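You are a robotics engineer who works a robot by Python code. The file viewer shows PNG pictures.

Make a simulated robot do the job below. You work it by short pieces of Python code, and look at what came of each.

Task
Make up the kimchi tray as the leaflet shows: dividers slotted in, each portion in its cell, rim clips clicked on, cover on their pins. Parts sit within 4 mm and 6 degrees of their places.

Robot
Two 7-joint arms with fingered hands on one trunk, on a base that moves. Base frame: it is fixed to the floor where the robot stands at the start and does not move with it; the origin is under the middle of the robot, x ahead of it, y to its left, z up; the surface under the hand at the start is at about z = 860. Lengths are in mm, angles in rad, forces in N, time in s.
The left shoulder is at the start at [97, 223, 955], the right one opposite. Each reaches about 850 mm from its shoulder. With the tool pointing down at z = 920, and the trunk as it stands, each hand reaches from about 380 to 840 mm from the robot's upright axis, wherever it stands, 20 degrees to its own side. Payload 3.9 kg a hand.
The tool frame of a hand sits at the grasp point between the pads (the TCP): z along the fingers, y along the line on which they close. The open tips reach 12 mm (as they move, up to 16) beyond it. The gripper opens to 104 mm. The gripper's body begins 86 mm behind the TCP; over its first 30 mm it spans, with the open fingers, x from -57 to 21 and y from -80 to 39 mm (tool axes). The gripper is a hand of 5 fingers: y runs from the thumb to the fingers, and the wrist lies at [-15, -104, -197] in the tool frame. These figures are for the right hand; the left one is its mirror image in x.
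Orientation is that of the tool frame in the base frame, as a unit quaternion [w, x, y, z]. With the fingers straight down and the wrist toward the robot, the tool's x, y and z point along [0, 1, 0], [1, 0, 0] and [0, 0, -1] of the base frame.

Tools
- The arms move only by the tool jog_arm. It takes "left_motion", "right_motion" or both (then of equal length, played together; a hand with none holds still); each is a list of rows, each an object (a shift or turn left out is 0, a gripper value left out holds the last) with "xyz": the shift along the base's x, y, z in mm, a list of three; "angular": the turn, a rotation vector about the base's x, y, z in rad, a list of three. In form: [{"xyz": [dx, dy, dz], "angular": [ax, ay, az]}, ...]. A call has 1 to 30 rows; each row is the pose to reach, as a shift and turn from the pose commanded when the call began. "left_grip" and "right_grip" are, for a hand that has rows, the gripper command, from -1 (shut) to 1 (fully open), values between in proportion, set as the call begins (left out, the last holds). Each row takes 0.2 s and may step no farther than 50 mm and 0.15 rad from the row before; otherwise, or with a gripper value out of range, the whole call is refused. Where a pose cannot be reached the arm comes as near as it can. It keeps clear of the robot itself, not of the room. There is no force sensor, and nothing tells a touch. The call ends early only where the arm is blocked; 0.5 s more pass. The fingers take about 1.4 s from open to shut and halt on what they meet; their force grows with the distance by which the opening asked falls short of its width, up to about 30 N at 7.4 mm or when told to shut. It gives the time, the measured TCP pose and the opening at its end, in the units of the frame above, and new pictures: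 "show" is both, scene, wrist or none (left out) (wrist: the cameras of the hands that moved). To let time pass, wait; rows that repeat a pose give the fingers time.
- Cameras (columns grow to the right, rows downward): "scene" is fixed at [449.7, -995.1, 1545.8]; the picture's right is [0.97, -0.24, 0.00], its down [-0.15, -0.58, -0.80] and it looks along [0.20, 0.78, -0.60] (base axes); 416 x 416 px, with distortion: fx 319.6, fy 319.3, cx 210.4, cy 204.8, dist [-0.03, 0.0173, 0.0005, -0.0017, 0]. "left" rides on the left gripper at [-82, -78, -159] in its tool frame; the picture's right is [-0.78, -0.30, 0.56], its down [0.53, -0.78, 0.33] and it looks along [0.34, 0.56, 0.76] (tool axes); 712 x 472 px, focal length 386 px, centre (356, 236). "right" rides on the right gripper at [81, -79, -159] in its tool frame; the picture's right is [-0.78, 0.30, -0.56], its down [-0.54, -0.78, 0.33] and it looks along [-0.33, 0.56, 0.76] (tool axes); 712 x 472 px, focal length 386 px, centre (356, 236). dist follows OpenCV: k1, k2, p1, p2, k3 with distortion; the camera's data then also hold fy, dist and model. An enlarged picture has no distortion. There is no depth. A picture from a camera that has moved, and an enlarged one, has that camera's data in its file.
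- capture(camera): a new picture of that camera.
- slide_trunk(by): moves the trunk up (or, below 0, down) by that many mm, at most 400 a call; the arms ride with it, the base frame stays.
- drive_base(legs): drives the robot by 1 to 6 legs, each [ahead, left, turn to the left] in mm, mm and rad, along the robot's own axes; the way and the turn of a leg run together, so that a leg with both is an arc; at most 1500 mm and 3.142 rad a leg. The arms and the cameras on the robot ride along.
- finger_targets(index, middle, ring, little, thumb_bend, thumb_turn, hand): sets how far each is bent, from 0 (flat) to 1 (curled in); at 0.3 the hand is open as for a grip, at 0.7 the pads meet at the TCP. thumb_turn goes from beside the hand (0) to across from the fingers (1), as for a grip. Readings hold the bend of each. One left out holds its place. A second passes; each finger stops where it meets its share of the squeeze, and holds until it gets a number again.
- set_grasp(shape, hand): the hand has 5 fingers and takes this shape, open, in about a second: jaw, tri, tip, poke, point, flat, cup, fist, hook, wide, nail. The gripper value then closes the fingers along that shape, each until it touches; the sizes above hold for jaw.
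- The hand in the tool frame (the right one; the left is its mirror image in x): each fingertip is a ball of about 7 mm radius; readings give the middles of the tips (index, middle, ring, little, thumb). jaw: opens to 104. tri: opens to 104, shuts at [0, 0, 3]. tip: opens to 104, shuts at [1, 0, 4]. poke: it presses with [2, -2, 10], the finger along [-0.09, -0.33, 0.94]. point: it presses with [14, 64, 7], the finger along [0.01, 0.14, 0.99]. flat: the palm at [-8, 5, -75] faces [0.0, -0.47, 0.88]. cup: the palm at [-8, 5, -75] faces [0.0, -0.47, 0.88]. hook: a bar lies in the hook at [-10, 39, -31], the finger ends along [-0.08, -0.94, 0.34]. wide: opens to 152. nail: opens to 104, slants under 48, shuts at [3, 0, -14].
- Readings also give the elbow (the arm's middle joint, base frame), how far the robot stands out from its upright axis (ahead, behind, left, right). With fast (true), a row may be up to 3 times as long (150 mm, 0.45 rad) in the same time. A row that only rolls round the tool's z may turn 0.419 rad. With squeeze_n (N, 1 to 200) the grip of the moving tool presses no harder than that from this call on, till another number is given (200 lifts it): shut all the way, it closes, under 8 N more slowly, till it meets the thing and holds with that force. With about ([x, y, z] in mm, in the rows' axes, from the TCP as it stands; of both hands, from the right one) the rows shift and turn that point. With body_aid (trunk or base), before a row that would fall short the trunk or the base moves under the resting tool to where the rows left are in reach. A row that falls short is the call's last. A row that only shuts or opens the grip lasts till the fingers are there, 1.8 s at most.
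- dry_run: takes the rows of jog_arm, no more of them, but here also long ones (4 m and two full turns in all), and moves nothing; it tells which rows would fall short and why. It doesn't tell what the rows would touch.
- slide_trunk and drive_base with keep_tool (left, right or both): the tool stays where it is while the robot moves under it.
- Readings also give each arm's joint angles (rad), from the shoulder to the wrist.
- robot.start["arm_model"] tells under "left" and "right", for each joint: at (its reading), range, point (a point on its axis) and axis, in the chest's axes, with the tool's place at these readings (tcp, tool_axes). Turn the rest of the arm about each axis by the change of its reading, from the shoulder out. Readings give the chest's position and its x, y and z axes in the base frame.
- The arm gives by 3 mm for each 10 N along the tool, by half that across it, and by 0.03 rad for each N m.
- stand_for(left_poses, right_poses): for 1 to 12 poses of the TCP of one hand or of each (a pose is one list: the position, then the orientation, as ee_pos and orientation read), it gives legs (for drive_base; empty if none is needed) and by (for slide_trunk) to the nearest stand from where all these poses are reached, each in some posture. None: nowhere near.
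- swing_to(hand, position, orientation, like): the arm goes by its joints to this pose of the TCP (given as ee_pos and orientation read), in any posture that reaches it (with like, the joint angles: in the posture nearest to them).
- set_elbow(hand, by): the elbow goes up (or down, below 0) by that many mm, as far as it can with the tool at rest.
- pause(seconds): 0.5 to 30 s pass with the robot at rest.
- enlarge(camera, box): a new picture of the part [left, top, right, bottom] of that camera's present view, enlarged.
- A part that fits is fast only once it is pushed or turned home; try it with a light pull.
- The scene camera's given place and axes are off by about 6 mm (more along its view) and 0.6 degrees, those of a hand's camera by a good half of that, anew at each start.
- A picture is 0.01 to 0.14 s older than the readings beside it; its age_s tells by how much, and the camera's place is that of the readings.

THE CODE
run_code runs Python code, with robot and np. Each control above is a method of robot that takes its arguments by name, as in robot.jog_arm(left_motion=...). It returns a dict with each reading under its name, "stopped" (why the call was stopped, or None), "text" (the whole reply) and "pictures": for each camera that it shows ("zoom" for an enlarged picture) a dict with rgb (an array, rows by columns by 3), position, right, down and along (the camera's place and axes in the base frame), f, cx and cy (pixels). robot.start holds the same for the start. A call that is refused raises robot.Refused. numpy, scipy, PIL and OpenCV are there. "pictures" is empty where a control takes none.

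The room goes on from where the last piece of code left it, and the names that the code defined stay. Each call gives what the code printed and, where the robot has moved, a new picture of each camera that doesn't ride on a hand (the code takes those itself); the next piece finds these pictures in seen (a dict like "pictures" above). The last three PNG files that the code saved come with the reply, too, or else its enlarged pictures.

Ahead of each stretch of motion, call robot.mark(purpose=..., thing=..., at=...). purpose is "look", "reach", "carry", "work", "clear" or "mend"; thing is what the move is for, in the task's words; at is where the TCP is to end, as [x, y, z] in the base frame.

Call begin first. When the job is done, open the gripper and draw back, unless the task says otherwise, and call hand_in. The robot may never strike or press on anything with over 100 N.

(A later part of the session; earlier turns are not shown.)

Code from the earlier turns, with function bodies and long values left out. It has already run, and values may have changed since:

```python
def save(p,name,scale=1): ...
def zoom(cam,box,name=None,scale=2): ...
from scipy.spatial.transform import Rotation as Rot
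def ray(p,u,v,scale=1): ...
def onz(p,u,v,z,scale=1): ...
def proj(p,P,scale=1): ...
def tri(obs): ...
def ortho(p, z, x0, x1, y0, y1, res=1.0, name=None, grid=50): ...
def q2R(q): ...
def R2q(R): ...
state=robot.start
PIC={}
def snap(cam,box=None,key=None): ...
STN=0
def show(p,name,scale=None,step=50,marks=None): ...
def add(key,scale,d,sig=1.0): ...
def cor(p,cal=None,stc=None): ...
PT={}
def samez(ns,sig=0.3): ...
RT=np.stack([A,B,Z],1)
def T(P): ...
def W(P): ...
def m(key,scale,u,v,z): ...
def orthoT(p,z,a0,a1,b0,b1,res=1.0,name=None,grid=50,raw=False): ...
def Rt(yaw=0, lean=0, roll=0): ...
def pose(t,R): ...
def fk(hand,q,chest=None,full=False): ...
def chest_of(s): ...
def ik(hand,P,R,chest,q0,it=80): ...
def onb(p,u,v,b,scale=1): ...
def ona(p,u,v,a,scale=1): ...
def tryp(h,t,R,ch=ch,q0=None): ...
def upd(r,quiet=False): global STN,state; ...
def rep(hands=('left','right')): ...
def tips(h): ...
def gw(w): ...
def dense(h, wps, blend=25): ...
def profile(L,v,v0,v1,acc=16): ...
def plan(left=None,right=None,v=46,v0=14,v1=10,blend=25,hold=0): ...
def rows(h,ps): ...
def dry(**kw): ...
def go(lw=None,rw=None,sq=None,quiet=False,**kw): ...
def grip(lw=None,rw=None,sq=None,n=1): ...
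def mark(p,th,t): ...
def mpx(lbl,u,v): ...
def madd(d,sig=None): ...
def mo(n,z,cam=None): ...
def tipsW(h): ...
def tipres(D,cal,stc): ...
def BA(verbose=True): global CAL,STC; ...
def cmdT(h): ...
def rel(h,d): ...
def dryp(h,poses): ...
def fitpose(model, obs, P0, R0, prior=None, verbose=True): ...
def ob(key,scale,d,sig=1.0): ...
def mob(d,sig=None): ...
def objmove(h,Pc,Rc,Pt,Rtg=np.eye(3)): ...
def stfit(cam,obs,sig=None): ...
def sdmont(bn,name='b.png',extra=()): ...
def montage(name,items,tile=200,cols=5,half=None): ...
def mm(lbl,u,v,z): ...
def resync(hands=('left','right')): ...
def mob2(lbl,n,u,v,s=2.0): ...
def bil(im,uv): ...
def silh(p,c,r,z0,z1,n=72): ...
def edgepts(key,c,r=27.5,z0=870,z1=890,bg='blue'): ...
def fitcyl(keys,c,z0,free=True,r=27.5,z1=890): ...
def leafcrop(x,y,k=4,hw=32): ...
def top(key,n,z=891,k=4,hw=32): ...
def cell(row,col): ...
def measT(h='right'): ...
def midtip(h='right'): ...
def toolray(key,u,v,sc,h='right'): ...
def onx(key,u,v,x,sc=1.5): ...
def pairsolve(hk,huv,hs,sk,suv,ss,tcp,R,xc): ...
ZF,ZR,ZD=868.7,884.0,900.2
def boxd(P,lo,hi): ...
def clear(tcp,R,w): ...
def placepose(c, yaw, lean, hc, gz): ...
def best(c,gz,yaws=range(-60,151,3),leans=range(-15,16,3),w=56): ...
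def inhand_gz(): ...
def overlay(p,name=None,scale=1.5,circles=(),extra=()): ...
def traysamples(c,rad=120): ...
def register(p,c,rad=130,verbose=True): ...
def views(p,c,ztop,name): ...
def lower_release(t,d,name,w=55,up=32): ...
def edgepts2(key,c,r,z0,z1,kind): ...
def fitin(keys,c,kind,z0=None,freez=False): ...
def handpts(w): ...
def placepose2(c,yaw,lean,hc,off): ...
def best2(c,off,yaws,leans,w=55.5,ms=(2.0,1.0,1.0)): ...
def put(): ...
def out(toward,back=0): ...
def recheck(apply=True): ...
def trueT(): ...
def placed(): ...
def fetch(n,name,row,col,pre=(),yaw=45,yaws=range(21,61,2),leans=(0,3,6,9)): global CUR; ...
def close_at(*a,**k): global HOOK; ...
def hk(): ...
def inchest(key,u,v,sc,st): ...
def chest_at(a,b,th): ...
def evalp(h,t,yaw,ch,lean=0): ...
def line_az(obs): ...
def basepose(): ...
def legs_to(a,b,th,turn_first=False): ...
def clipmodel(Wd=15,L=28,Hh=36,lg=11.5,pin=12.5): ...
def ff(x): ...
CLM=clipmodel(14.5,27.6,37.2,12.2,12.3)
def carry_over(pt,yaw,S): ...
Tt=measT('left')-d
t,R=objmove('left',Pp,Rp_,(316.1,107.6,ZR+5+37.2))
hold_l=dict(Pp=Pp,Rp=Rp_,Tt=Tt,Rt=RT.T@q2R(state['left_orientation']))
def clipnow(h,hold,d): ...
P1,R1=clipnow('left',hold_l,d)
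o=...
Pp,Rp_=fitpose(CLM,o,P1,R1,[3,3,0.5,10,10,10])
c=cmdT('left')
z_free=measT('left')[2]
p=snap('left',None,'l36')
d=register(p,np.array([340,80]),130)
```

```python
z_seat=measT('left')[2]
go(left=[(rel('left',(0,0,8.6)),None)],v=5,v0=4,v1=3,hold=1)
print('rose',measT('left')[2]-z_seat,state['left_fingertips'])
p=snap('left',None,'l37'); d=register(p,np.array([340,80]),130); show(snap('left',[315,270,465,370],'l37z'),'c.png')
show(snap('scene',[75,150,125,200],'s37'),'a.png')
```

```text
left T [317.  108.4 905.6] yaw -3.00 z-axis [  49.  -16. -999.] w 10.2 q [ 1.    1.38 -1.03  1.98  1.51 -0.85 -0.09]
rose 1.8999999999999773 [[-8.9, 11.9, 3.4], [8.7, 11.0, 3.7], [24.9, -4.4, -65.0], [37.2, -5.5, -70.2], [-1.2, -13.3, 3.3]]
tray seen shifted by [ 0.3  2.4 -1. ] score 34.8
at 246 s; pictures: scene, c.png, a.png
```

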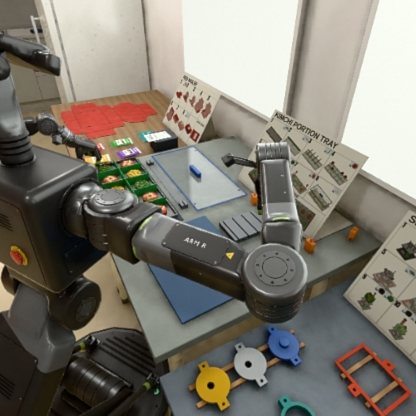

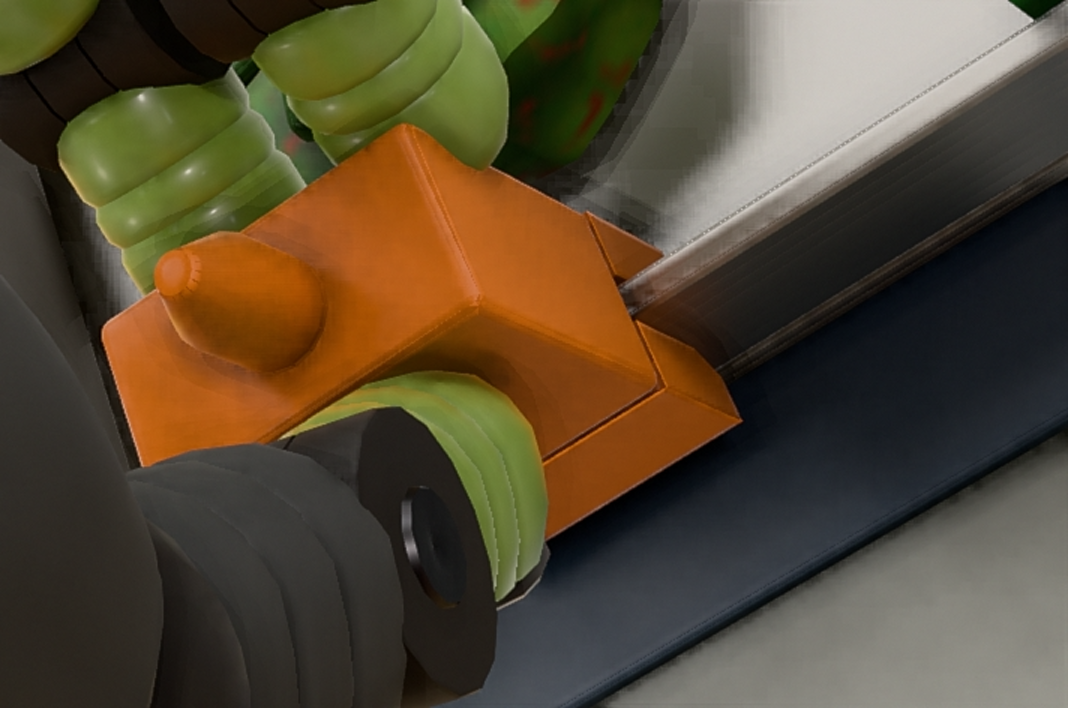

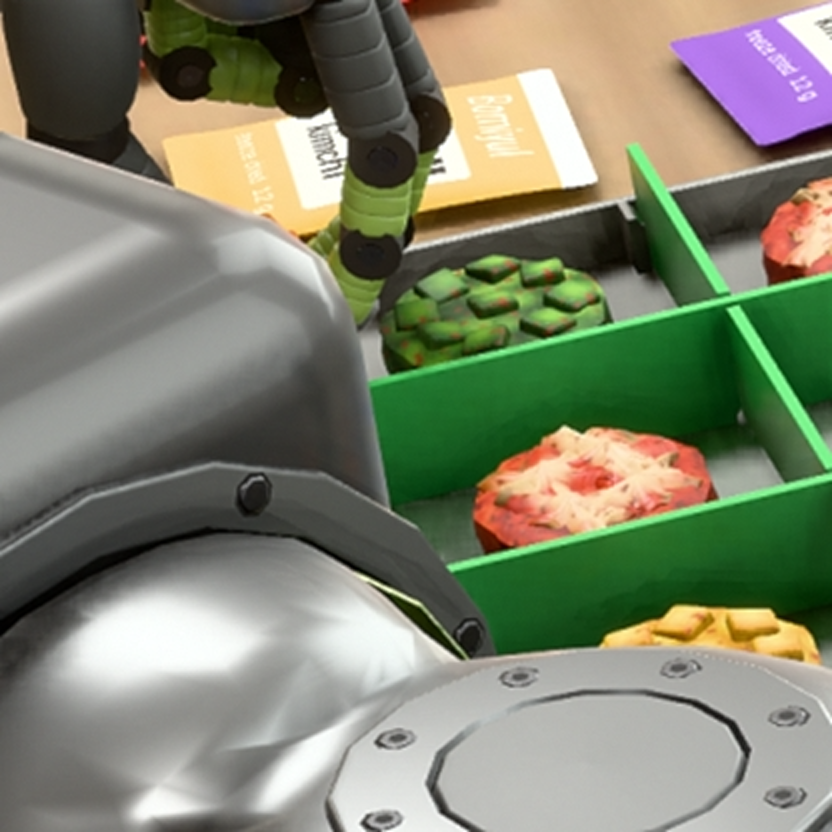

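```python
go(left=[(rel('left',(0,0,2.5)),None)],v=3,v0=3,v1=3,hold=1)
print('rose',measT('left')[2]-z_seat,'free would be',921.1+cmdT('left')[2]-920.3-z_seat,state['left_fingertips'])
p=snap('left',None,'l38'); d=register(p,np.array([340,80]),130); show(snap('left',[315,270,465,370],'l38z'),'c.png')
show(snap('scene',[75,150,125,200],'s38'),'a.png')
```

```text
left T [317.9 107.8 905.5] yaw -2.91 z-axis [  49.  -16. -999.] w 10.1 q [ 1.    1.38 -1.02  1.98  1.51 -0.86 -0.09]
rose 1.7999999999999545 free would be 5.003178568793828 [[-8.9, 11.9, 3.4], [8.7, 11.0, 3.7], [24.9, -4.4, -65.0], [37.2, -5.5, -70.2], [-0.2, -14.2, 3.6]]
tray seen shifted by [-0.2  3.3 -0.8] score 34.7
at 247 s; pictures: scene, c.png, a.png
```

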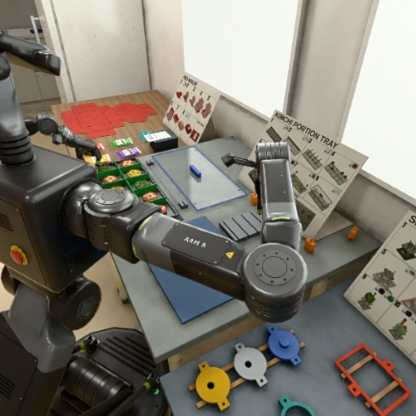

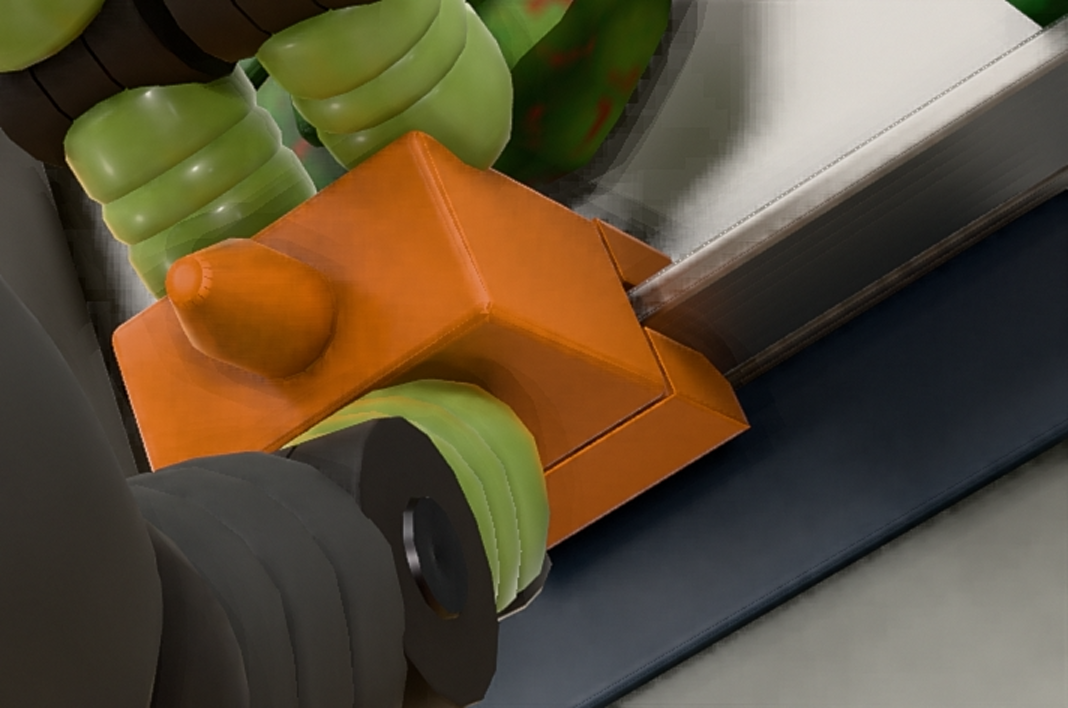

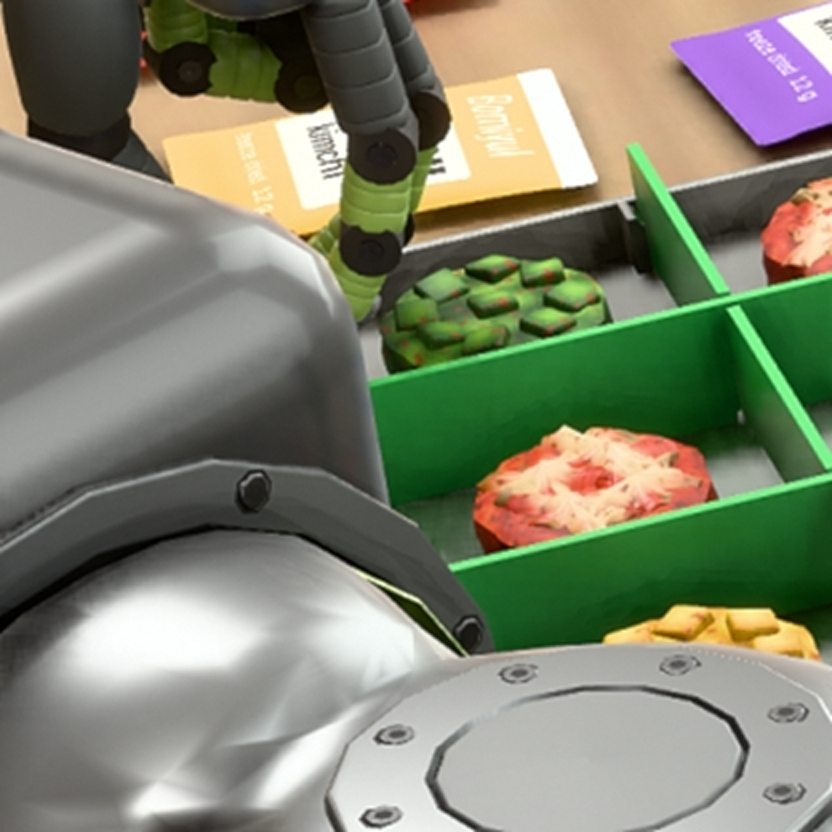

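```python
mark('clear','rim clip 1',cmdT('left')+[0,0,60])
grip(lw=24)
mark('reach','rim clip 2',(790,-622,894))
Lp=[(rel('left',(0,0,40)),None,15),((322,125,985),Rt(5))]
Rp=[((735,-600,975),Rt(12),30),((760,-622,940),Rt(-1.5))]
r=dry(left=Lp,right=Rp)
if 'fall short:' not in r['text']:
    go(left=Lp,right=Rp,rw=27,v0=12,v1=12)
    p=snap('left',None,'l39'); d=register(p,np.array([340,80]),150)
    u,v=proj(cor(p),W((316,120,895))); show(snap('left',[u-60,v-40,u+60,v+40],'l39z'),'a.png')
    p=snap('right',None,'r39'); u,v=proj(cor(p),PT['pinB']-[0,0,22]); show(snap('right',[u-75,v-50,u+75,v+50],'r39z'),'b.png'); show(p,'c.png')
```

```text
left T [317.3 107.4 908.6] yaw -2.75 z-axis [  51.  -15. -999.] w 22.9 q [ 1.    1.38 -1.02  1.98  1.51 -0.86 -0.09]
dry: every row is in reach
left fingertips at the last pose, as now bent (base frame): [[302.0, 199.0, 983.0], [298.0, 215.0, 983.0], [268.0, 222.0, 1043.0], [263.0, 232.0, 1049.0], [264.0, 194.0, 984.0]]
right fingertips at the last pose, as now bent (base frame): [[918.0, -401.0, 938.0], [921.0, -418.0, 938.0], [885.0, -443.0, 997.0], [887.0, -455.0, 1004.0], [851.0, -425.0, 939.0]]
left T [322.5 126.5 986.3] yaw 5.01 z-axis [   -3.     3. -1000.] w 22.9 q [ 1.18  1.32 -0.92  1.95  1.48 -1.17  0.1 ]
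right T [ 756.7 -620.1  942.3] yaw -1.23 z-axis [   -2.     3. -1000.] w 25.4 q [ 1.38  1.65 -1.36  1.92  1.05 -1.14  1.  ]
tray seen shifted by [1.2 3.9 0.4] score 50.9
at 251 s; pictures: scene, a.png, b.png, c.png
```

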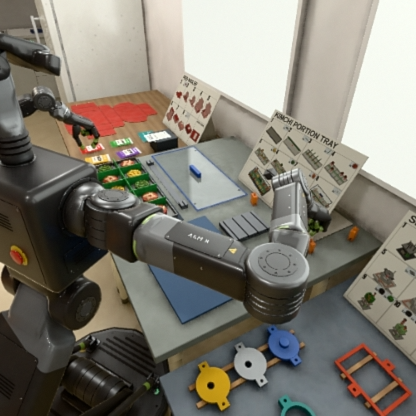

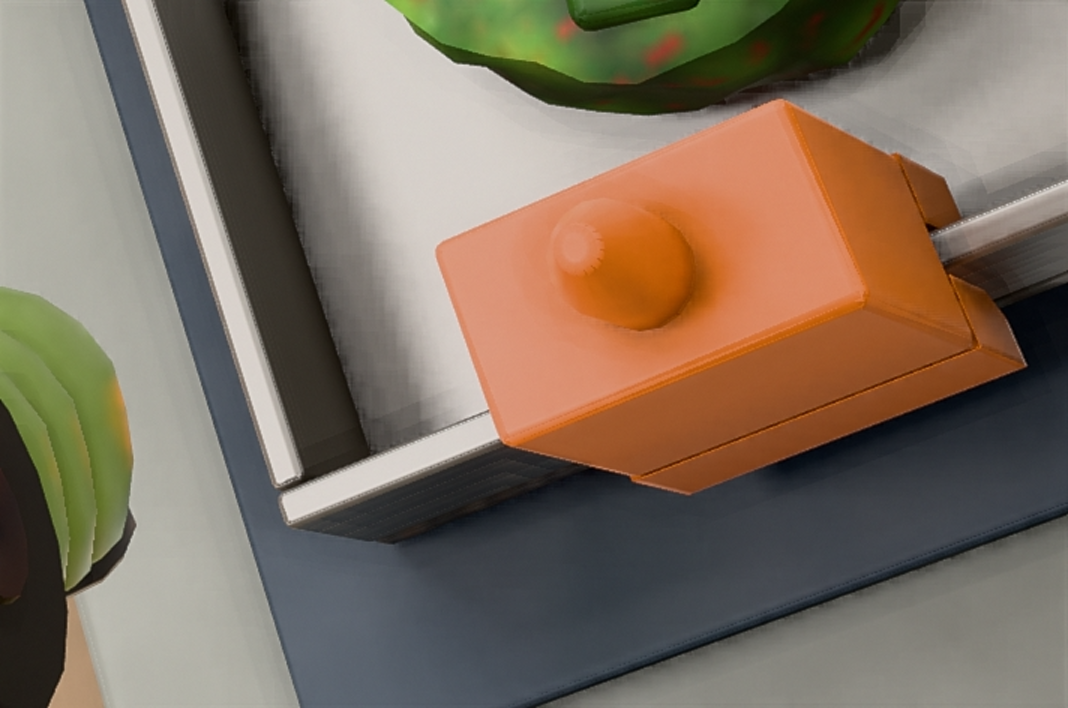

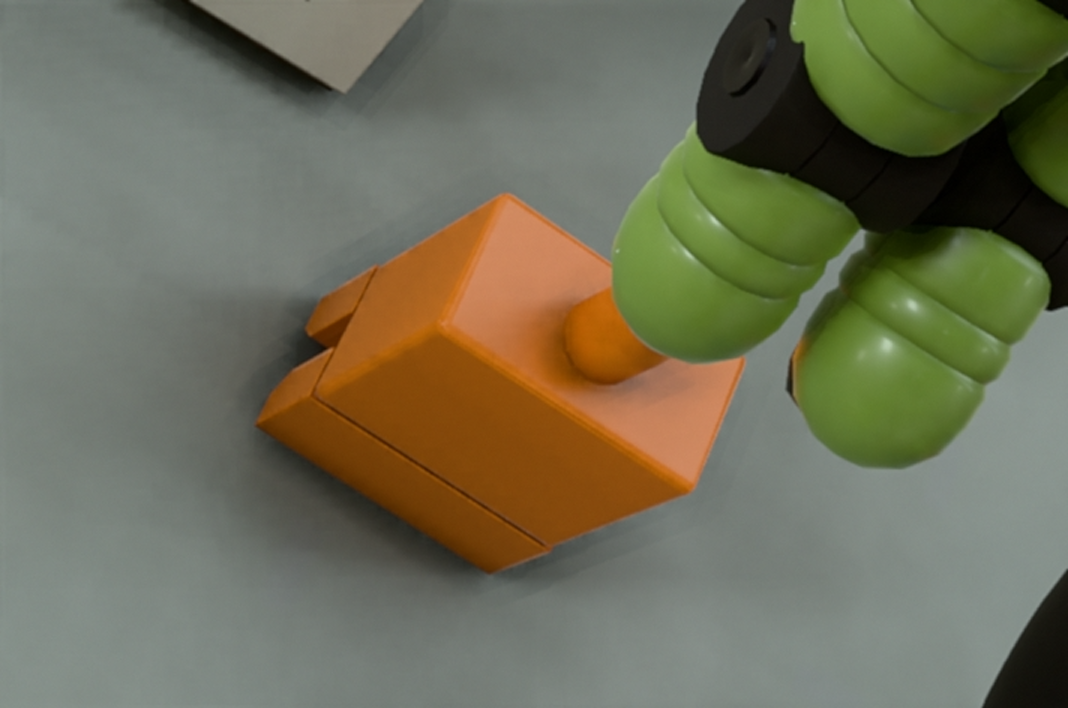

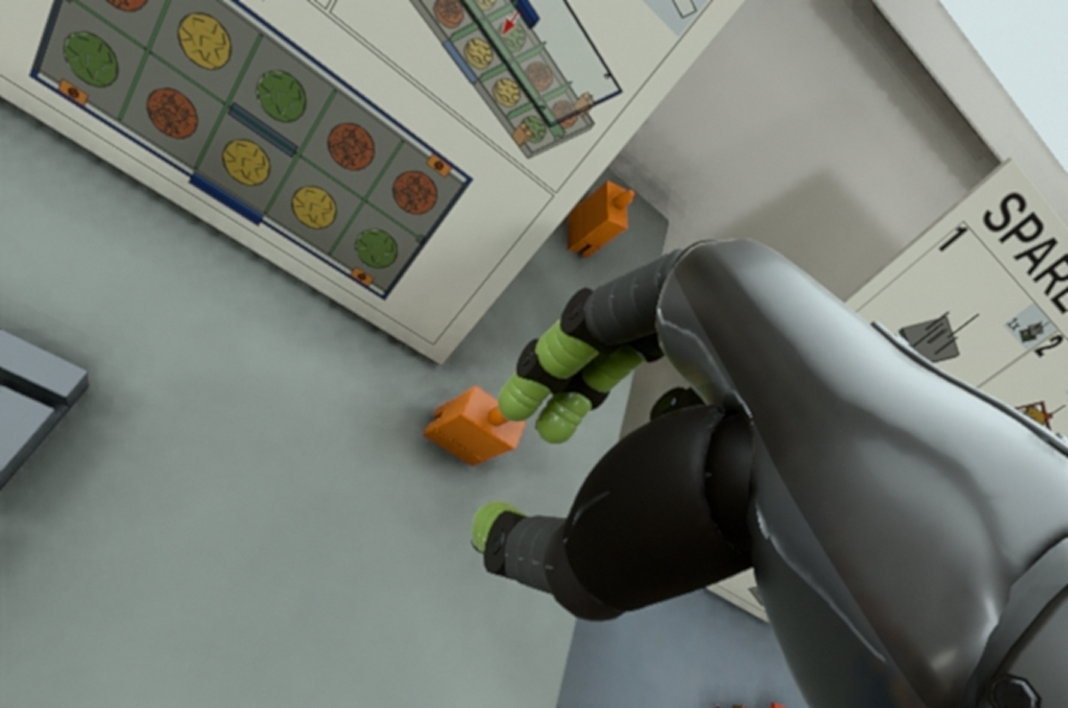

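```python
print(CLM)
print(cmdT('right'), measT('right'))
print(cmdT('left'), measT('left'))
print(STN)
```

```text
{'tNL': (-7.25, 13.8, 0), 'mNL': (-7.25, 13.8, -25.000000000000004), 'bNL': (-7.25, 13.8, -37.2), 'tNR': (-7.25, -13.8, 0), 'mNR': (-7.25, -13.8, -25.000000000000004), 'bNR': (-7.25, -13.8, -37.2), 'tFL': (7.25, 13.8, 0), 'mFL': (7.25, 13.8, -25.000000000000004), 'bFL': (7.25, 13.8, -37.2), 'tFR': (7.25, -13.8, 0), 'mFR': (7.25, -13.8, -25.000000000000004), 'bFR': (7.25, -13.8, -37.2), 'pin': (0, 0, 12.3)}
[ 760. -622.  940.] [ 756.71 -620.05  942.3 ]
[322. 125. 985.] [322.46 126.5  986.3 ]
118
at 251 s; pictures: none, as the robot has not moved
```

```python
oB=ob('r39z',1.5,dict(tFL=(505,193), tNL=(441,325), tNR=(695,490), tFR=(745,358), mNL=(314,396), mNR=(550,550), bNL=(256,425), bNR=(490,574), mFL=(376,266)))
PB,RB=fitpose(CLM,oB,np.array([789.8,-622,900.]),np.eye(3),[10,10,1,3,3,30])
o1=ob('l39z',1.5,dict(tFR=(782,98), tNR=(866,300), tNL=(506,446), tFL=(435,247), pin=(577,245), mNR=(977,346), mNL=(632,479), bNR=(1026,366), bNL=(689,494)))
P1,R1=fitpose(CLM,o1,np.array([316,107.6,909.]),np.eye(3),[10,10,1,10,10,30])
print(m('l39z',1.5,289,526,884))
show(PIC['r39z'],'a.png'); show(PIC['l39z'],'b.png')
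```

```text
pos [ 789.44 -623.62  898.22] rot deg (a,b,z) [ 0.17  0.76 -3.22] sd [0.37 0.28 0.71 0.35 0.43 0.4 ] res [1.9 0.3 1.9 1.9 1.2 0.9 0.9 0.8 1.5]
pos [315.69 106.55 908.03] rot deg (a,b,z) [-0.07  0.28  0.1 ] sd [0.16 0.18 0.62 0.27 0.24 0.28] res [1.5 1.7 2.  0.8 0.9 0.3 1.1 1.8 1.1]
[314.1 147.9 884. ]
at 251 s; pictures: a.png, b.png
```

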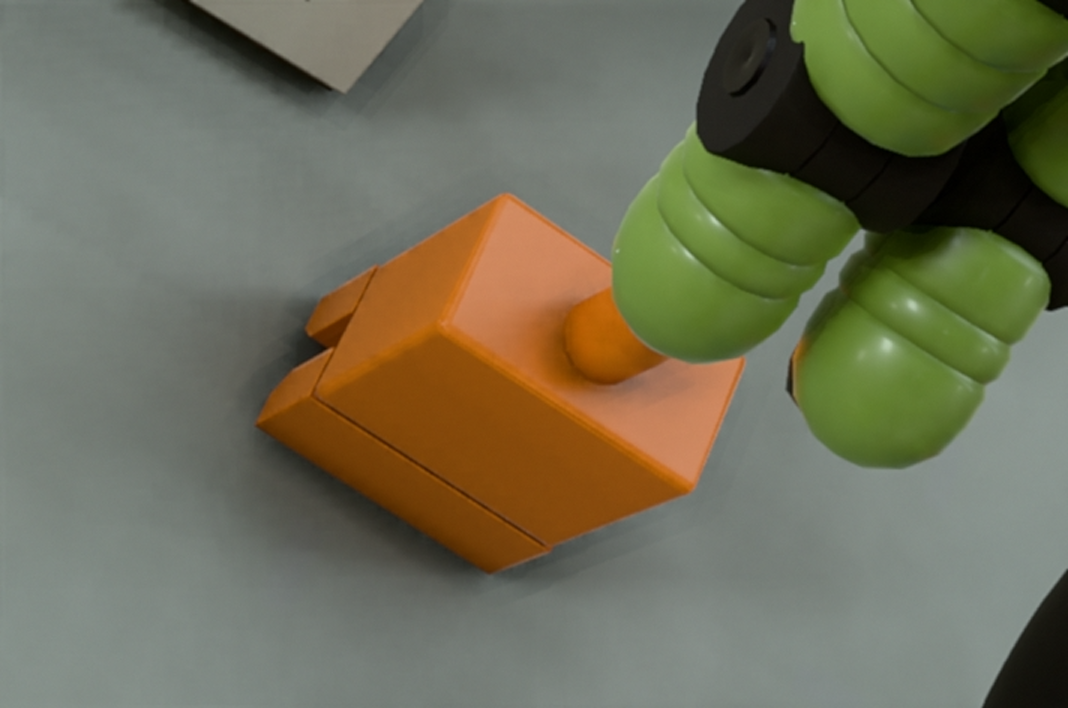

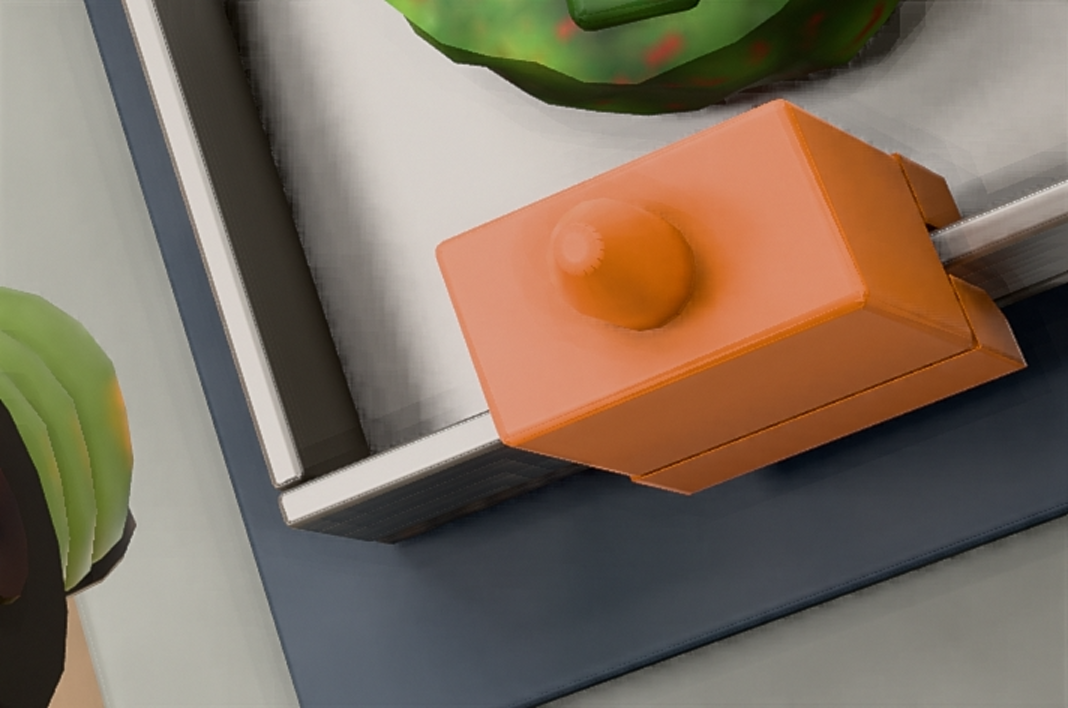

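```python
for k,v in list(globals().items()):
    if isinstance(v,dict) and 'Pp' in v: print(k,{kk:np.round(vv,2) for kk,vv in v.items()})
print(tips('right')); print(basepose())
ch=chest_at(*basepose())
for nm,t,y in [('B',(789.4,-622,894),-3),('FR',(501.8,-261.6,903),0),('FRup',(501.8,-261.6,940),0),('C',(949.3,-646.3,894),15),('NR',(316,-261.6,903),90),('A',(779,-348,894),-16)]:
    print(nm,evalp('right',t,y,ch))
print(state['right_elbow'] if 'right_elbow' in state else [k for k in state])
show(seen['scene'] if 'scene' in seen else snap('scene'),'a.png')
show(snap('right',key='r40'),'b.png')
```

```text
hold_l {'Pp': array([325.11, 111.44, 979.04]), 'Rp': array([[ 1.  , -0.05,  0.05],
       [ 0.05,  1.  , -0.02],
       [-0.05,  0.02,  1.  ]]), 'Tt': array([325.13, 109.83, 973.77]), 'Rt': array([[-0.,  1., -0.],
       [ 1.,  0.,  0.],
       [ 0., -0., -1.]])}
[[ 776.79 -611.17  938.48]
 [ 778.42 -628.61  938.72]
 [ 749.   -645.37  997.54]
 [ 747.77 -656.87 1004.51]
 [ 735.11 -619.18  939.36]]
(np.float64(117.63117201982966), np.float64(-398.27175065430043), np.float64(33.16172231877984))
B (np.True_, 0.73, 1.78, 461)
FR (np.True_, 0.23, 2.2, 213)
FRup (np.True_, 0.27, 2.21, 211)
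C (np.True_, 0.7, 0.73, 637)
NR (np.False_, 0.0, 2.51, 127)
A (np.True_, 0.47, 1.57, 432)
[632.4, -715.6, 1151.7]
at 251 s; pictures: a.png, b.png
```

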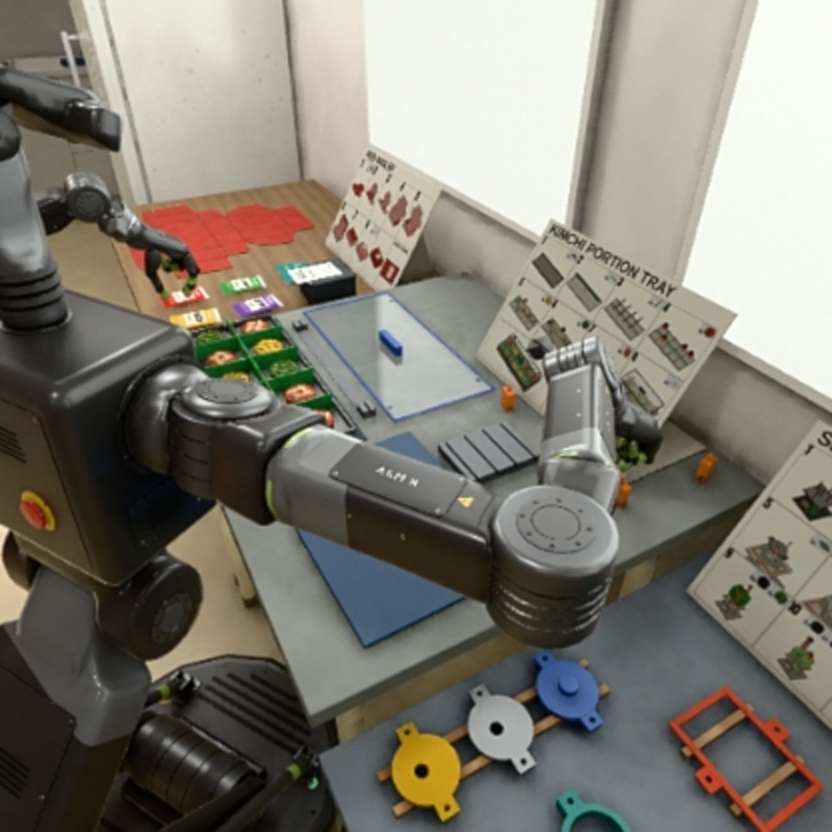

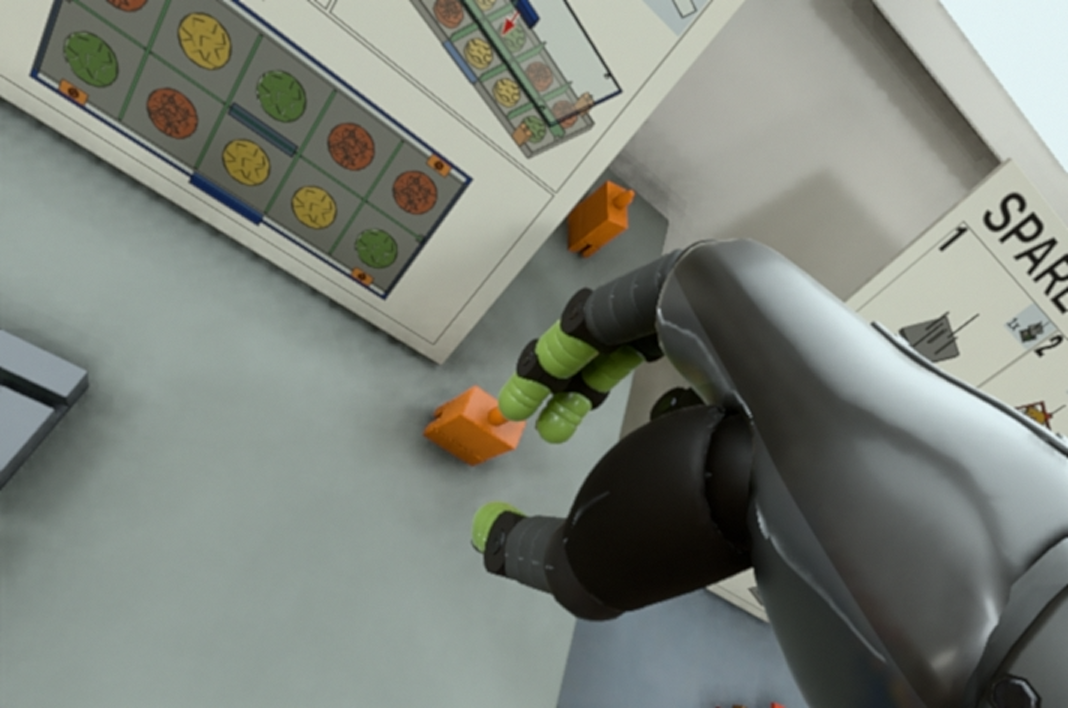

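```python
gB=np.array([789.4,-621.8,893.0]); off=measT('right')-cmdT('right'); c=gB-off*0.8
mark('reach','rim clip 2',gB)
R=Rt(-3.2)
go(right=[((c[0],c[1],936),R,12),(tuple(c),R)],v=30)
print(measT('right'),tips('right'))
show(snap('right',(230,190,470,400),'r41z'),'a.png')
```

```text
right T [ 792.4 -622.6  892.8] yaw -2.93 z-axis [   -5.     4. -1000.] w 25.4 q [ 1.3   1.56 -1.4   1.76  0.98 -1.02  1.05]
[ 792.36 -622.59  892.8 ] [[ 812.69 -614.3   888.92]
 [ 813.8  -631.78  889.16]
 [ 784.39 -647.19  947.55]
 [ 782.51 -659.14  955.02]
 [ 770.79 -621.07  889.92]]
at 252 s; pictures: scene, a.png
```

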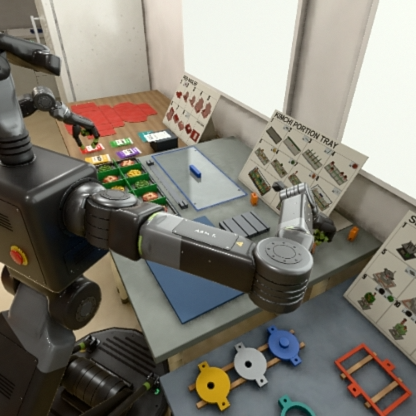

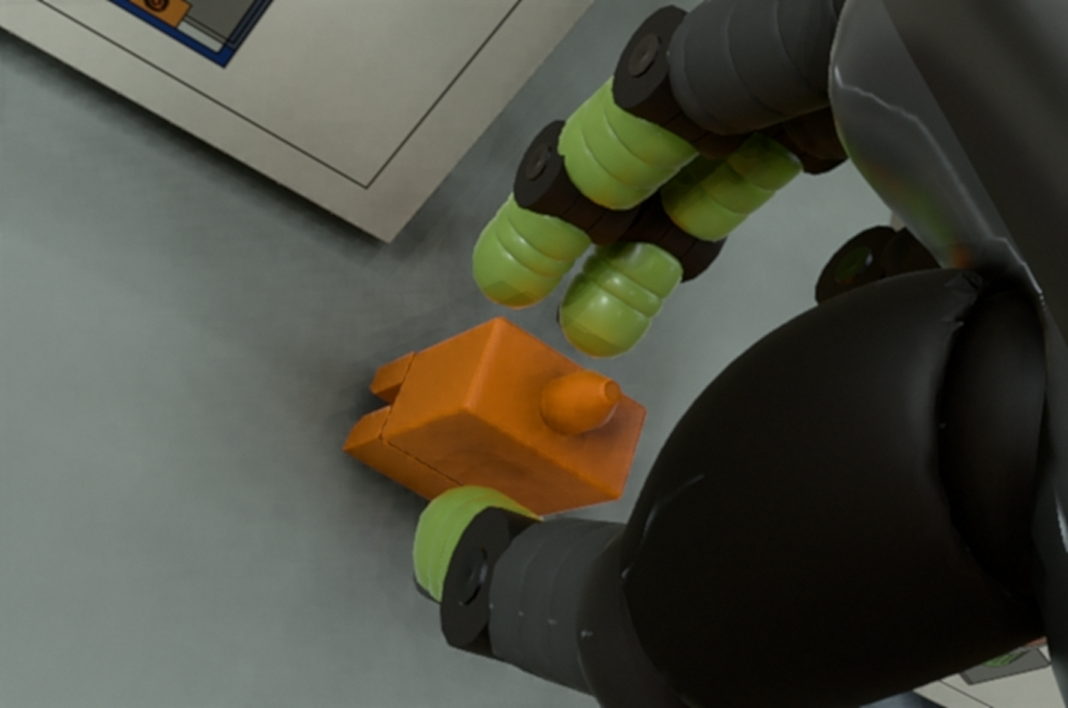

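```python
oB2=ob('r41z',1.5,dict(tFL=(499,318), tNL=(467,406), tNR=(620,497), tFR=(646,407), mNL=(385,439), bNL=(344,450), mFL=(414,352), pin=(606,391)))
PB2,RB2=fitpose(CLM,oB2,PB,RB,[10,10,2,3,3,30]); print(measT('right'))
```

```text
pos [ 789.04 -623.88  895.73] rot deg (a,b,z) [ 0.04 -0.55  0.79] sd [0.4  0.48 0.88 0.79 0.7  0.8 ] res [0.9 1.1 0.2 0.5 2.6 1.2 1.3 3.1]
[ 792.36 -622.59  892.8 ]
at 252 s; pictures: none, as the robot has not moved
```

```python
close_at((788.8,-621.8,892.2),8,20)
print(tips('right'))
show(snap('right',(230,190,470,400),'r42z'),'a.png')
```

```text
corr [-3.6  0.8 -0.6]
right T [ 787.1 -621.4  892.1] yaw -2.93 z-axis [   -5.     4. -1000.] w 13.1 q [ 1.29  1.56 -1.4   1.78  0.98 -1.02  1.06]
[[ 800.97 -614.16  889.35]
 [ 799.46 -631.81  889.  ]
 [ 778.75 -645.87  950.36]
 [ 779.04 -658.42  956.31]
 [ 775.43 -620.17  890.26]]
at 253 s; pictures: scene, a.png
```

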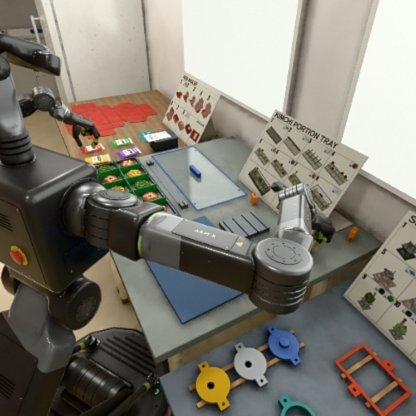

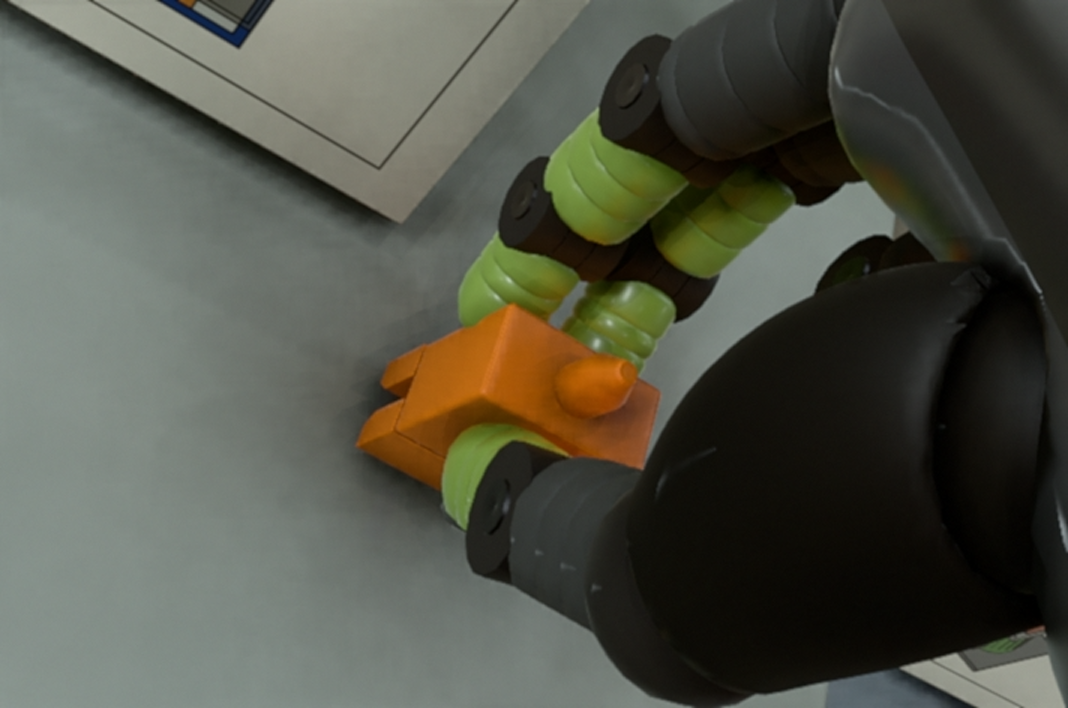

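```python
mark('carry','rim clip 2',(501.8,-260,903))
c0=cmdT('right')
go(right=[((c0[0]-2,c0[1],955),None,25),((530,-300,958),Rt(0),25),((501.8,-260,936),Rt(0))])
p=snap('right',key='r43'); show(p,'a.png')
show(snap('right',(230,190,470,400),'r43z'),'b.png')
print(measT('right'),cmdT('right'))
```

```text
right T [ 503.  -255.9  937.6] yaw -0.08 z-axis [   -6.     1. -1000.] w 11.2 q [ 1.83  0.44 -1.8   2.18  1.16 -1.78  2.31]
[ 503.03 -255.87  937.6 ] [ 501.8 -260.   936. ]
at 257 s; pictures: scene, a.png, b.png
```

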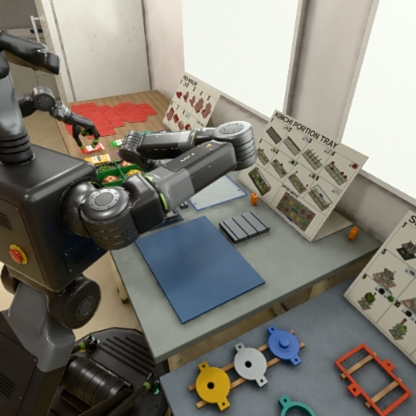

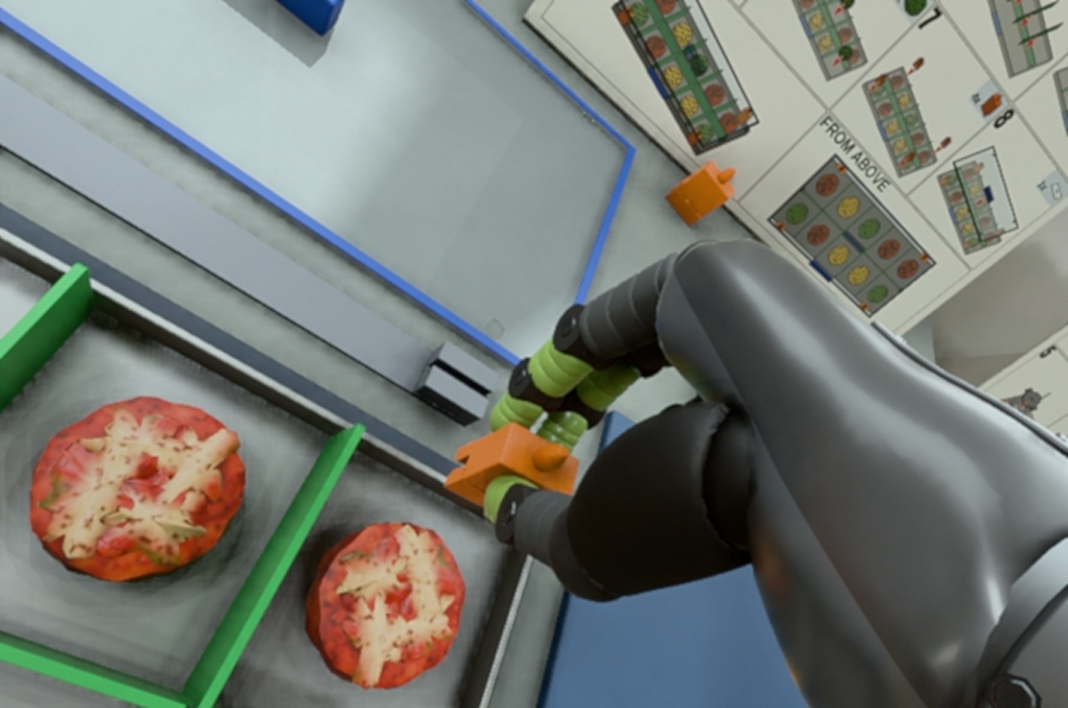

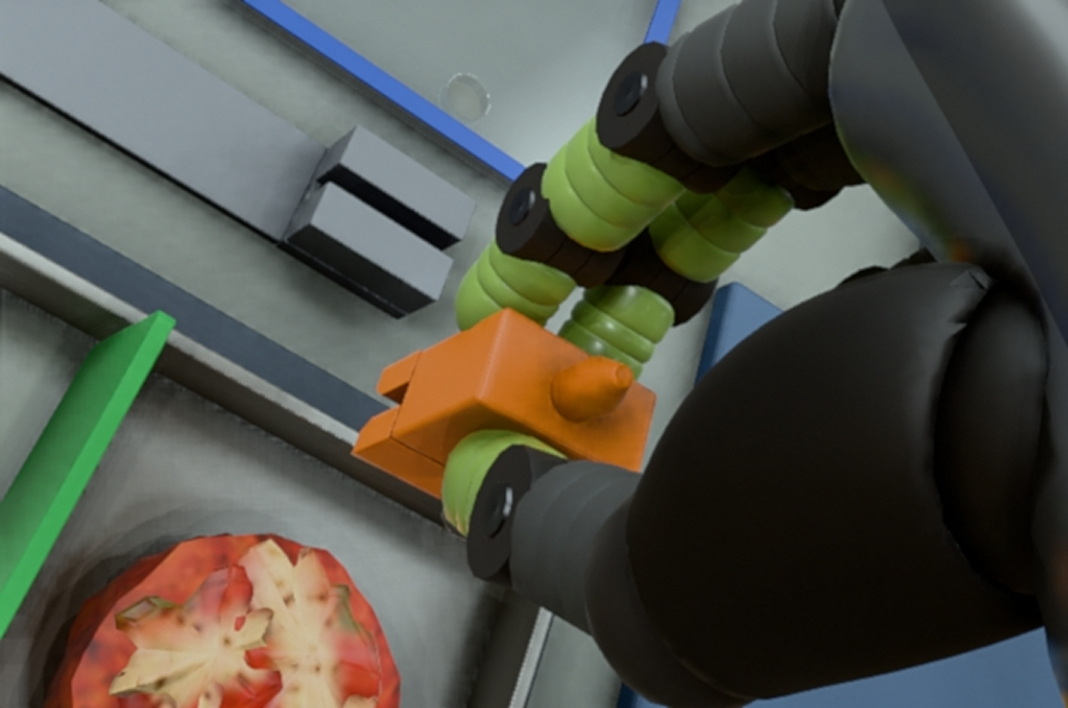

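```python
d=register(PIC['r43'],(470,-210),130)
print(measT('right')-d)
show(snap('right',(285,262,405,342),'r43y'),'a.png')
overlay(PIC['r43'],'b.png')
```

```text
tray seen shifted by [0.5 2.8 0.1] score 24.7
[ 502.51 -258.71  937.5 ]
at 257 s; pictures: a.png, b.png
```

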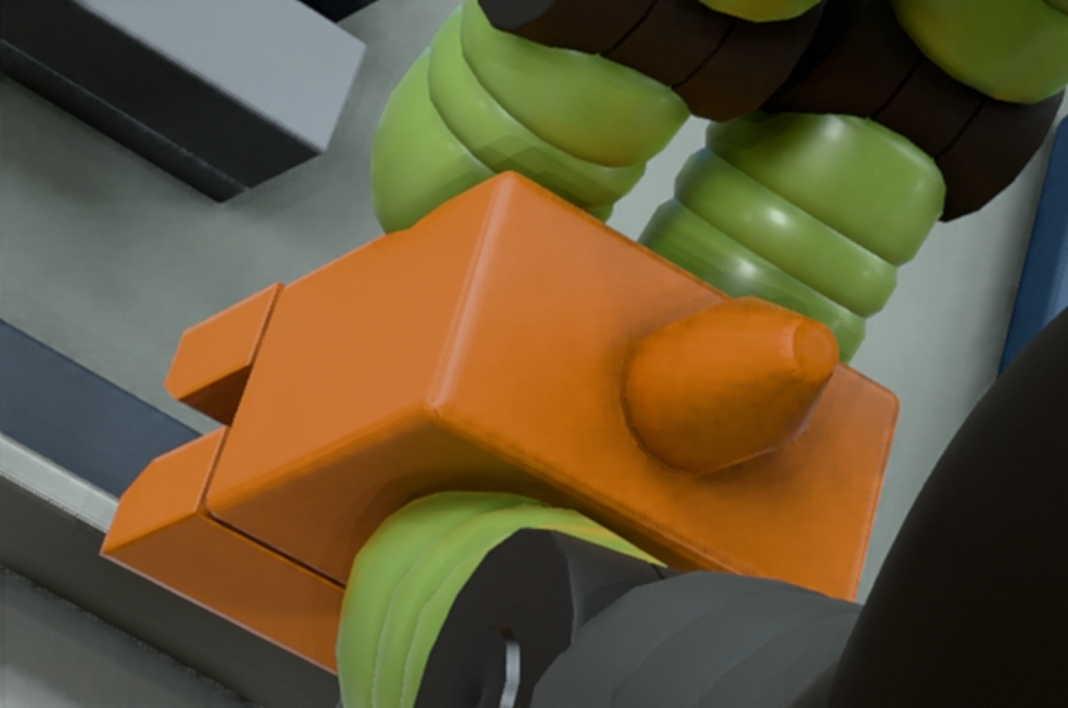

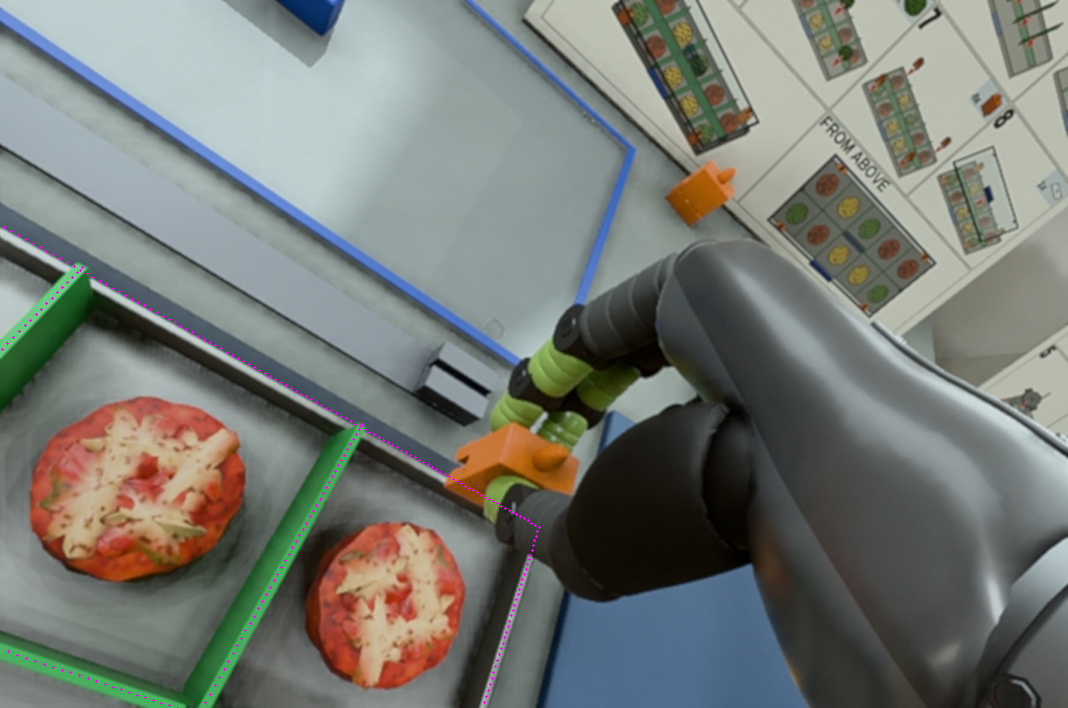

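```python
Tt=measT('right')-d
o=ob('r43y',1.5,dict(tFL=(507,168), tNL=(430,408), tFR=(902,395), mNL=(203,511), bNL=(101,553), mFL=(282,283), pin=(816,350)),1.5)
Pp,Rp=fitpose(CLM,o,Tt+[0,-2,5],np.eye(3),[5,5,1.5,20,20,20])
hold_r=dict(Pp=Pp,Rp=Rp,Tt=Tt,Rt=RT.T@q2R(state['right_orientation']))
print(Pp-Tt)
tg=objmove('right',Pp,Rp,(501.8,-261.6,ZR+5+37.2)); print(tg[0], cmdT('right'))
show(PIC['r43y'],'a.png',marks=[proj(cor(PIC['r43y']),W(Rp@np.array(v)+Pp)) for v in CLM.values()])
```

```text
pos [ 499.86 -260.56  945.22] rot deg (a,b,z) [-0.51  2.62  1.88] sd [0.27 0.28 0.55 0.42 0.43 0.51] res [0.2 0.8 0.5 0.9 1.5 1.2 0.9]
[-2.65 -1.85  7.72]
(np.float64(504.175742529317), np.float64(-261.0275925899467), np.float64(917.0818043333875)) [ 501.8 -260.   936. ]
at 257 s; pictures: a.png
```

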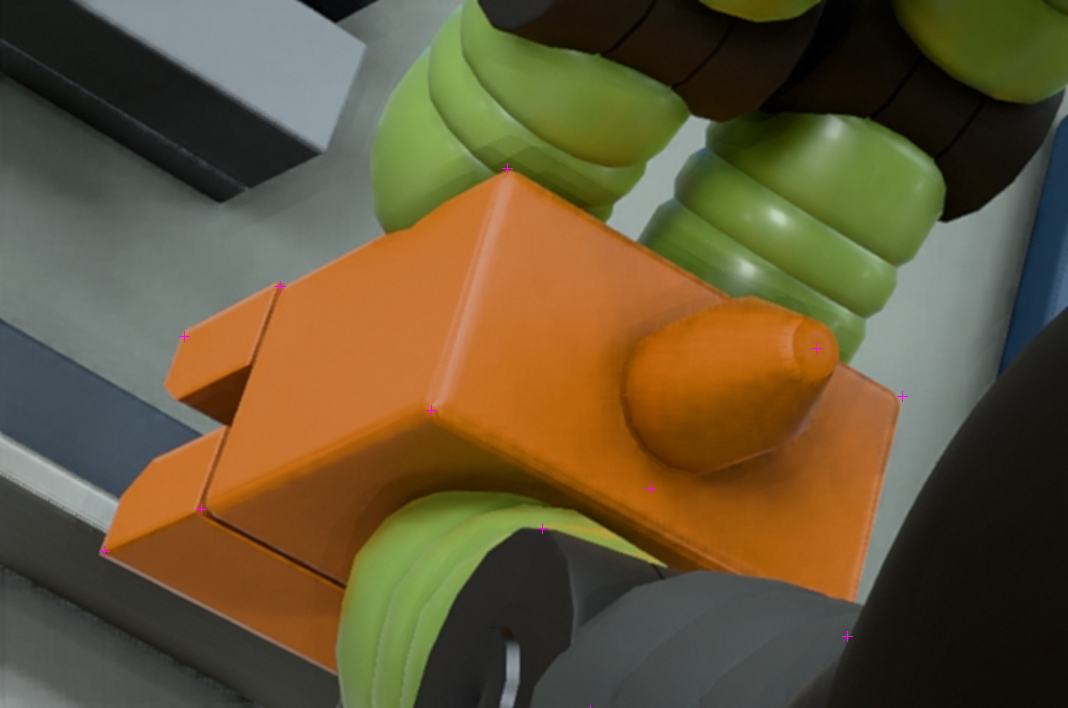

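```python
go(right=[tg],v=20)
p=snap('right',key='r44'); d=register(p,(470,-210),130)
Pc,Rc=clipnow('right',hold_r,d); print(Pc, np.degrees(Rot.from_matrix(Rc).as_rotvec()))
show(snap('right',(270,262,405,400),'r44y'),'a.png'); overlay(p,'b.png')
```

```text
right T [ 503.2 -258.3  919. ] yaw -1.73 z-axis [  45.   14. -999.] w 11.2 q [ 1.86  0.39 -1.91  2.2   1.13 -1.75  2.42]
tray seen shifted by [0.1 1.6 0.2] score 18.9
[ 499.94 -261.77  926.36] [ 0.26 -0.26  0.26]
at 258 s; pictures: scene, a.png, b.png
```

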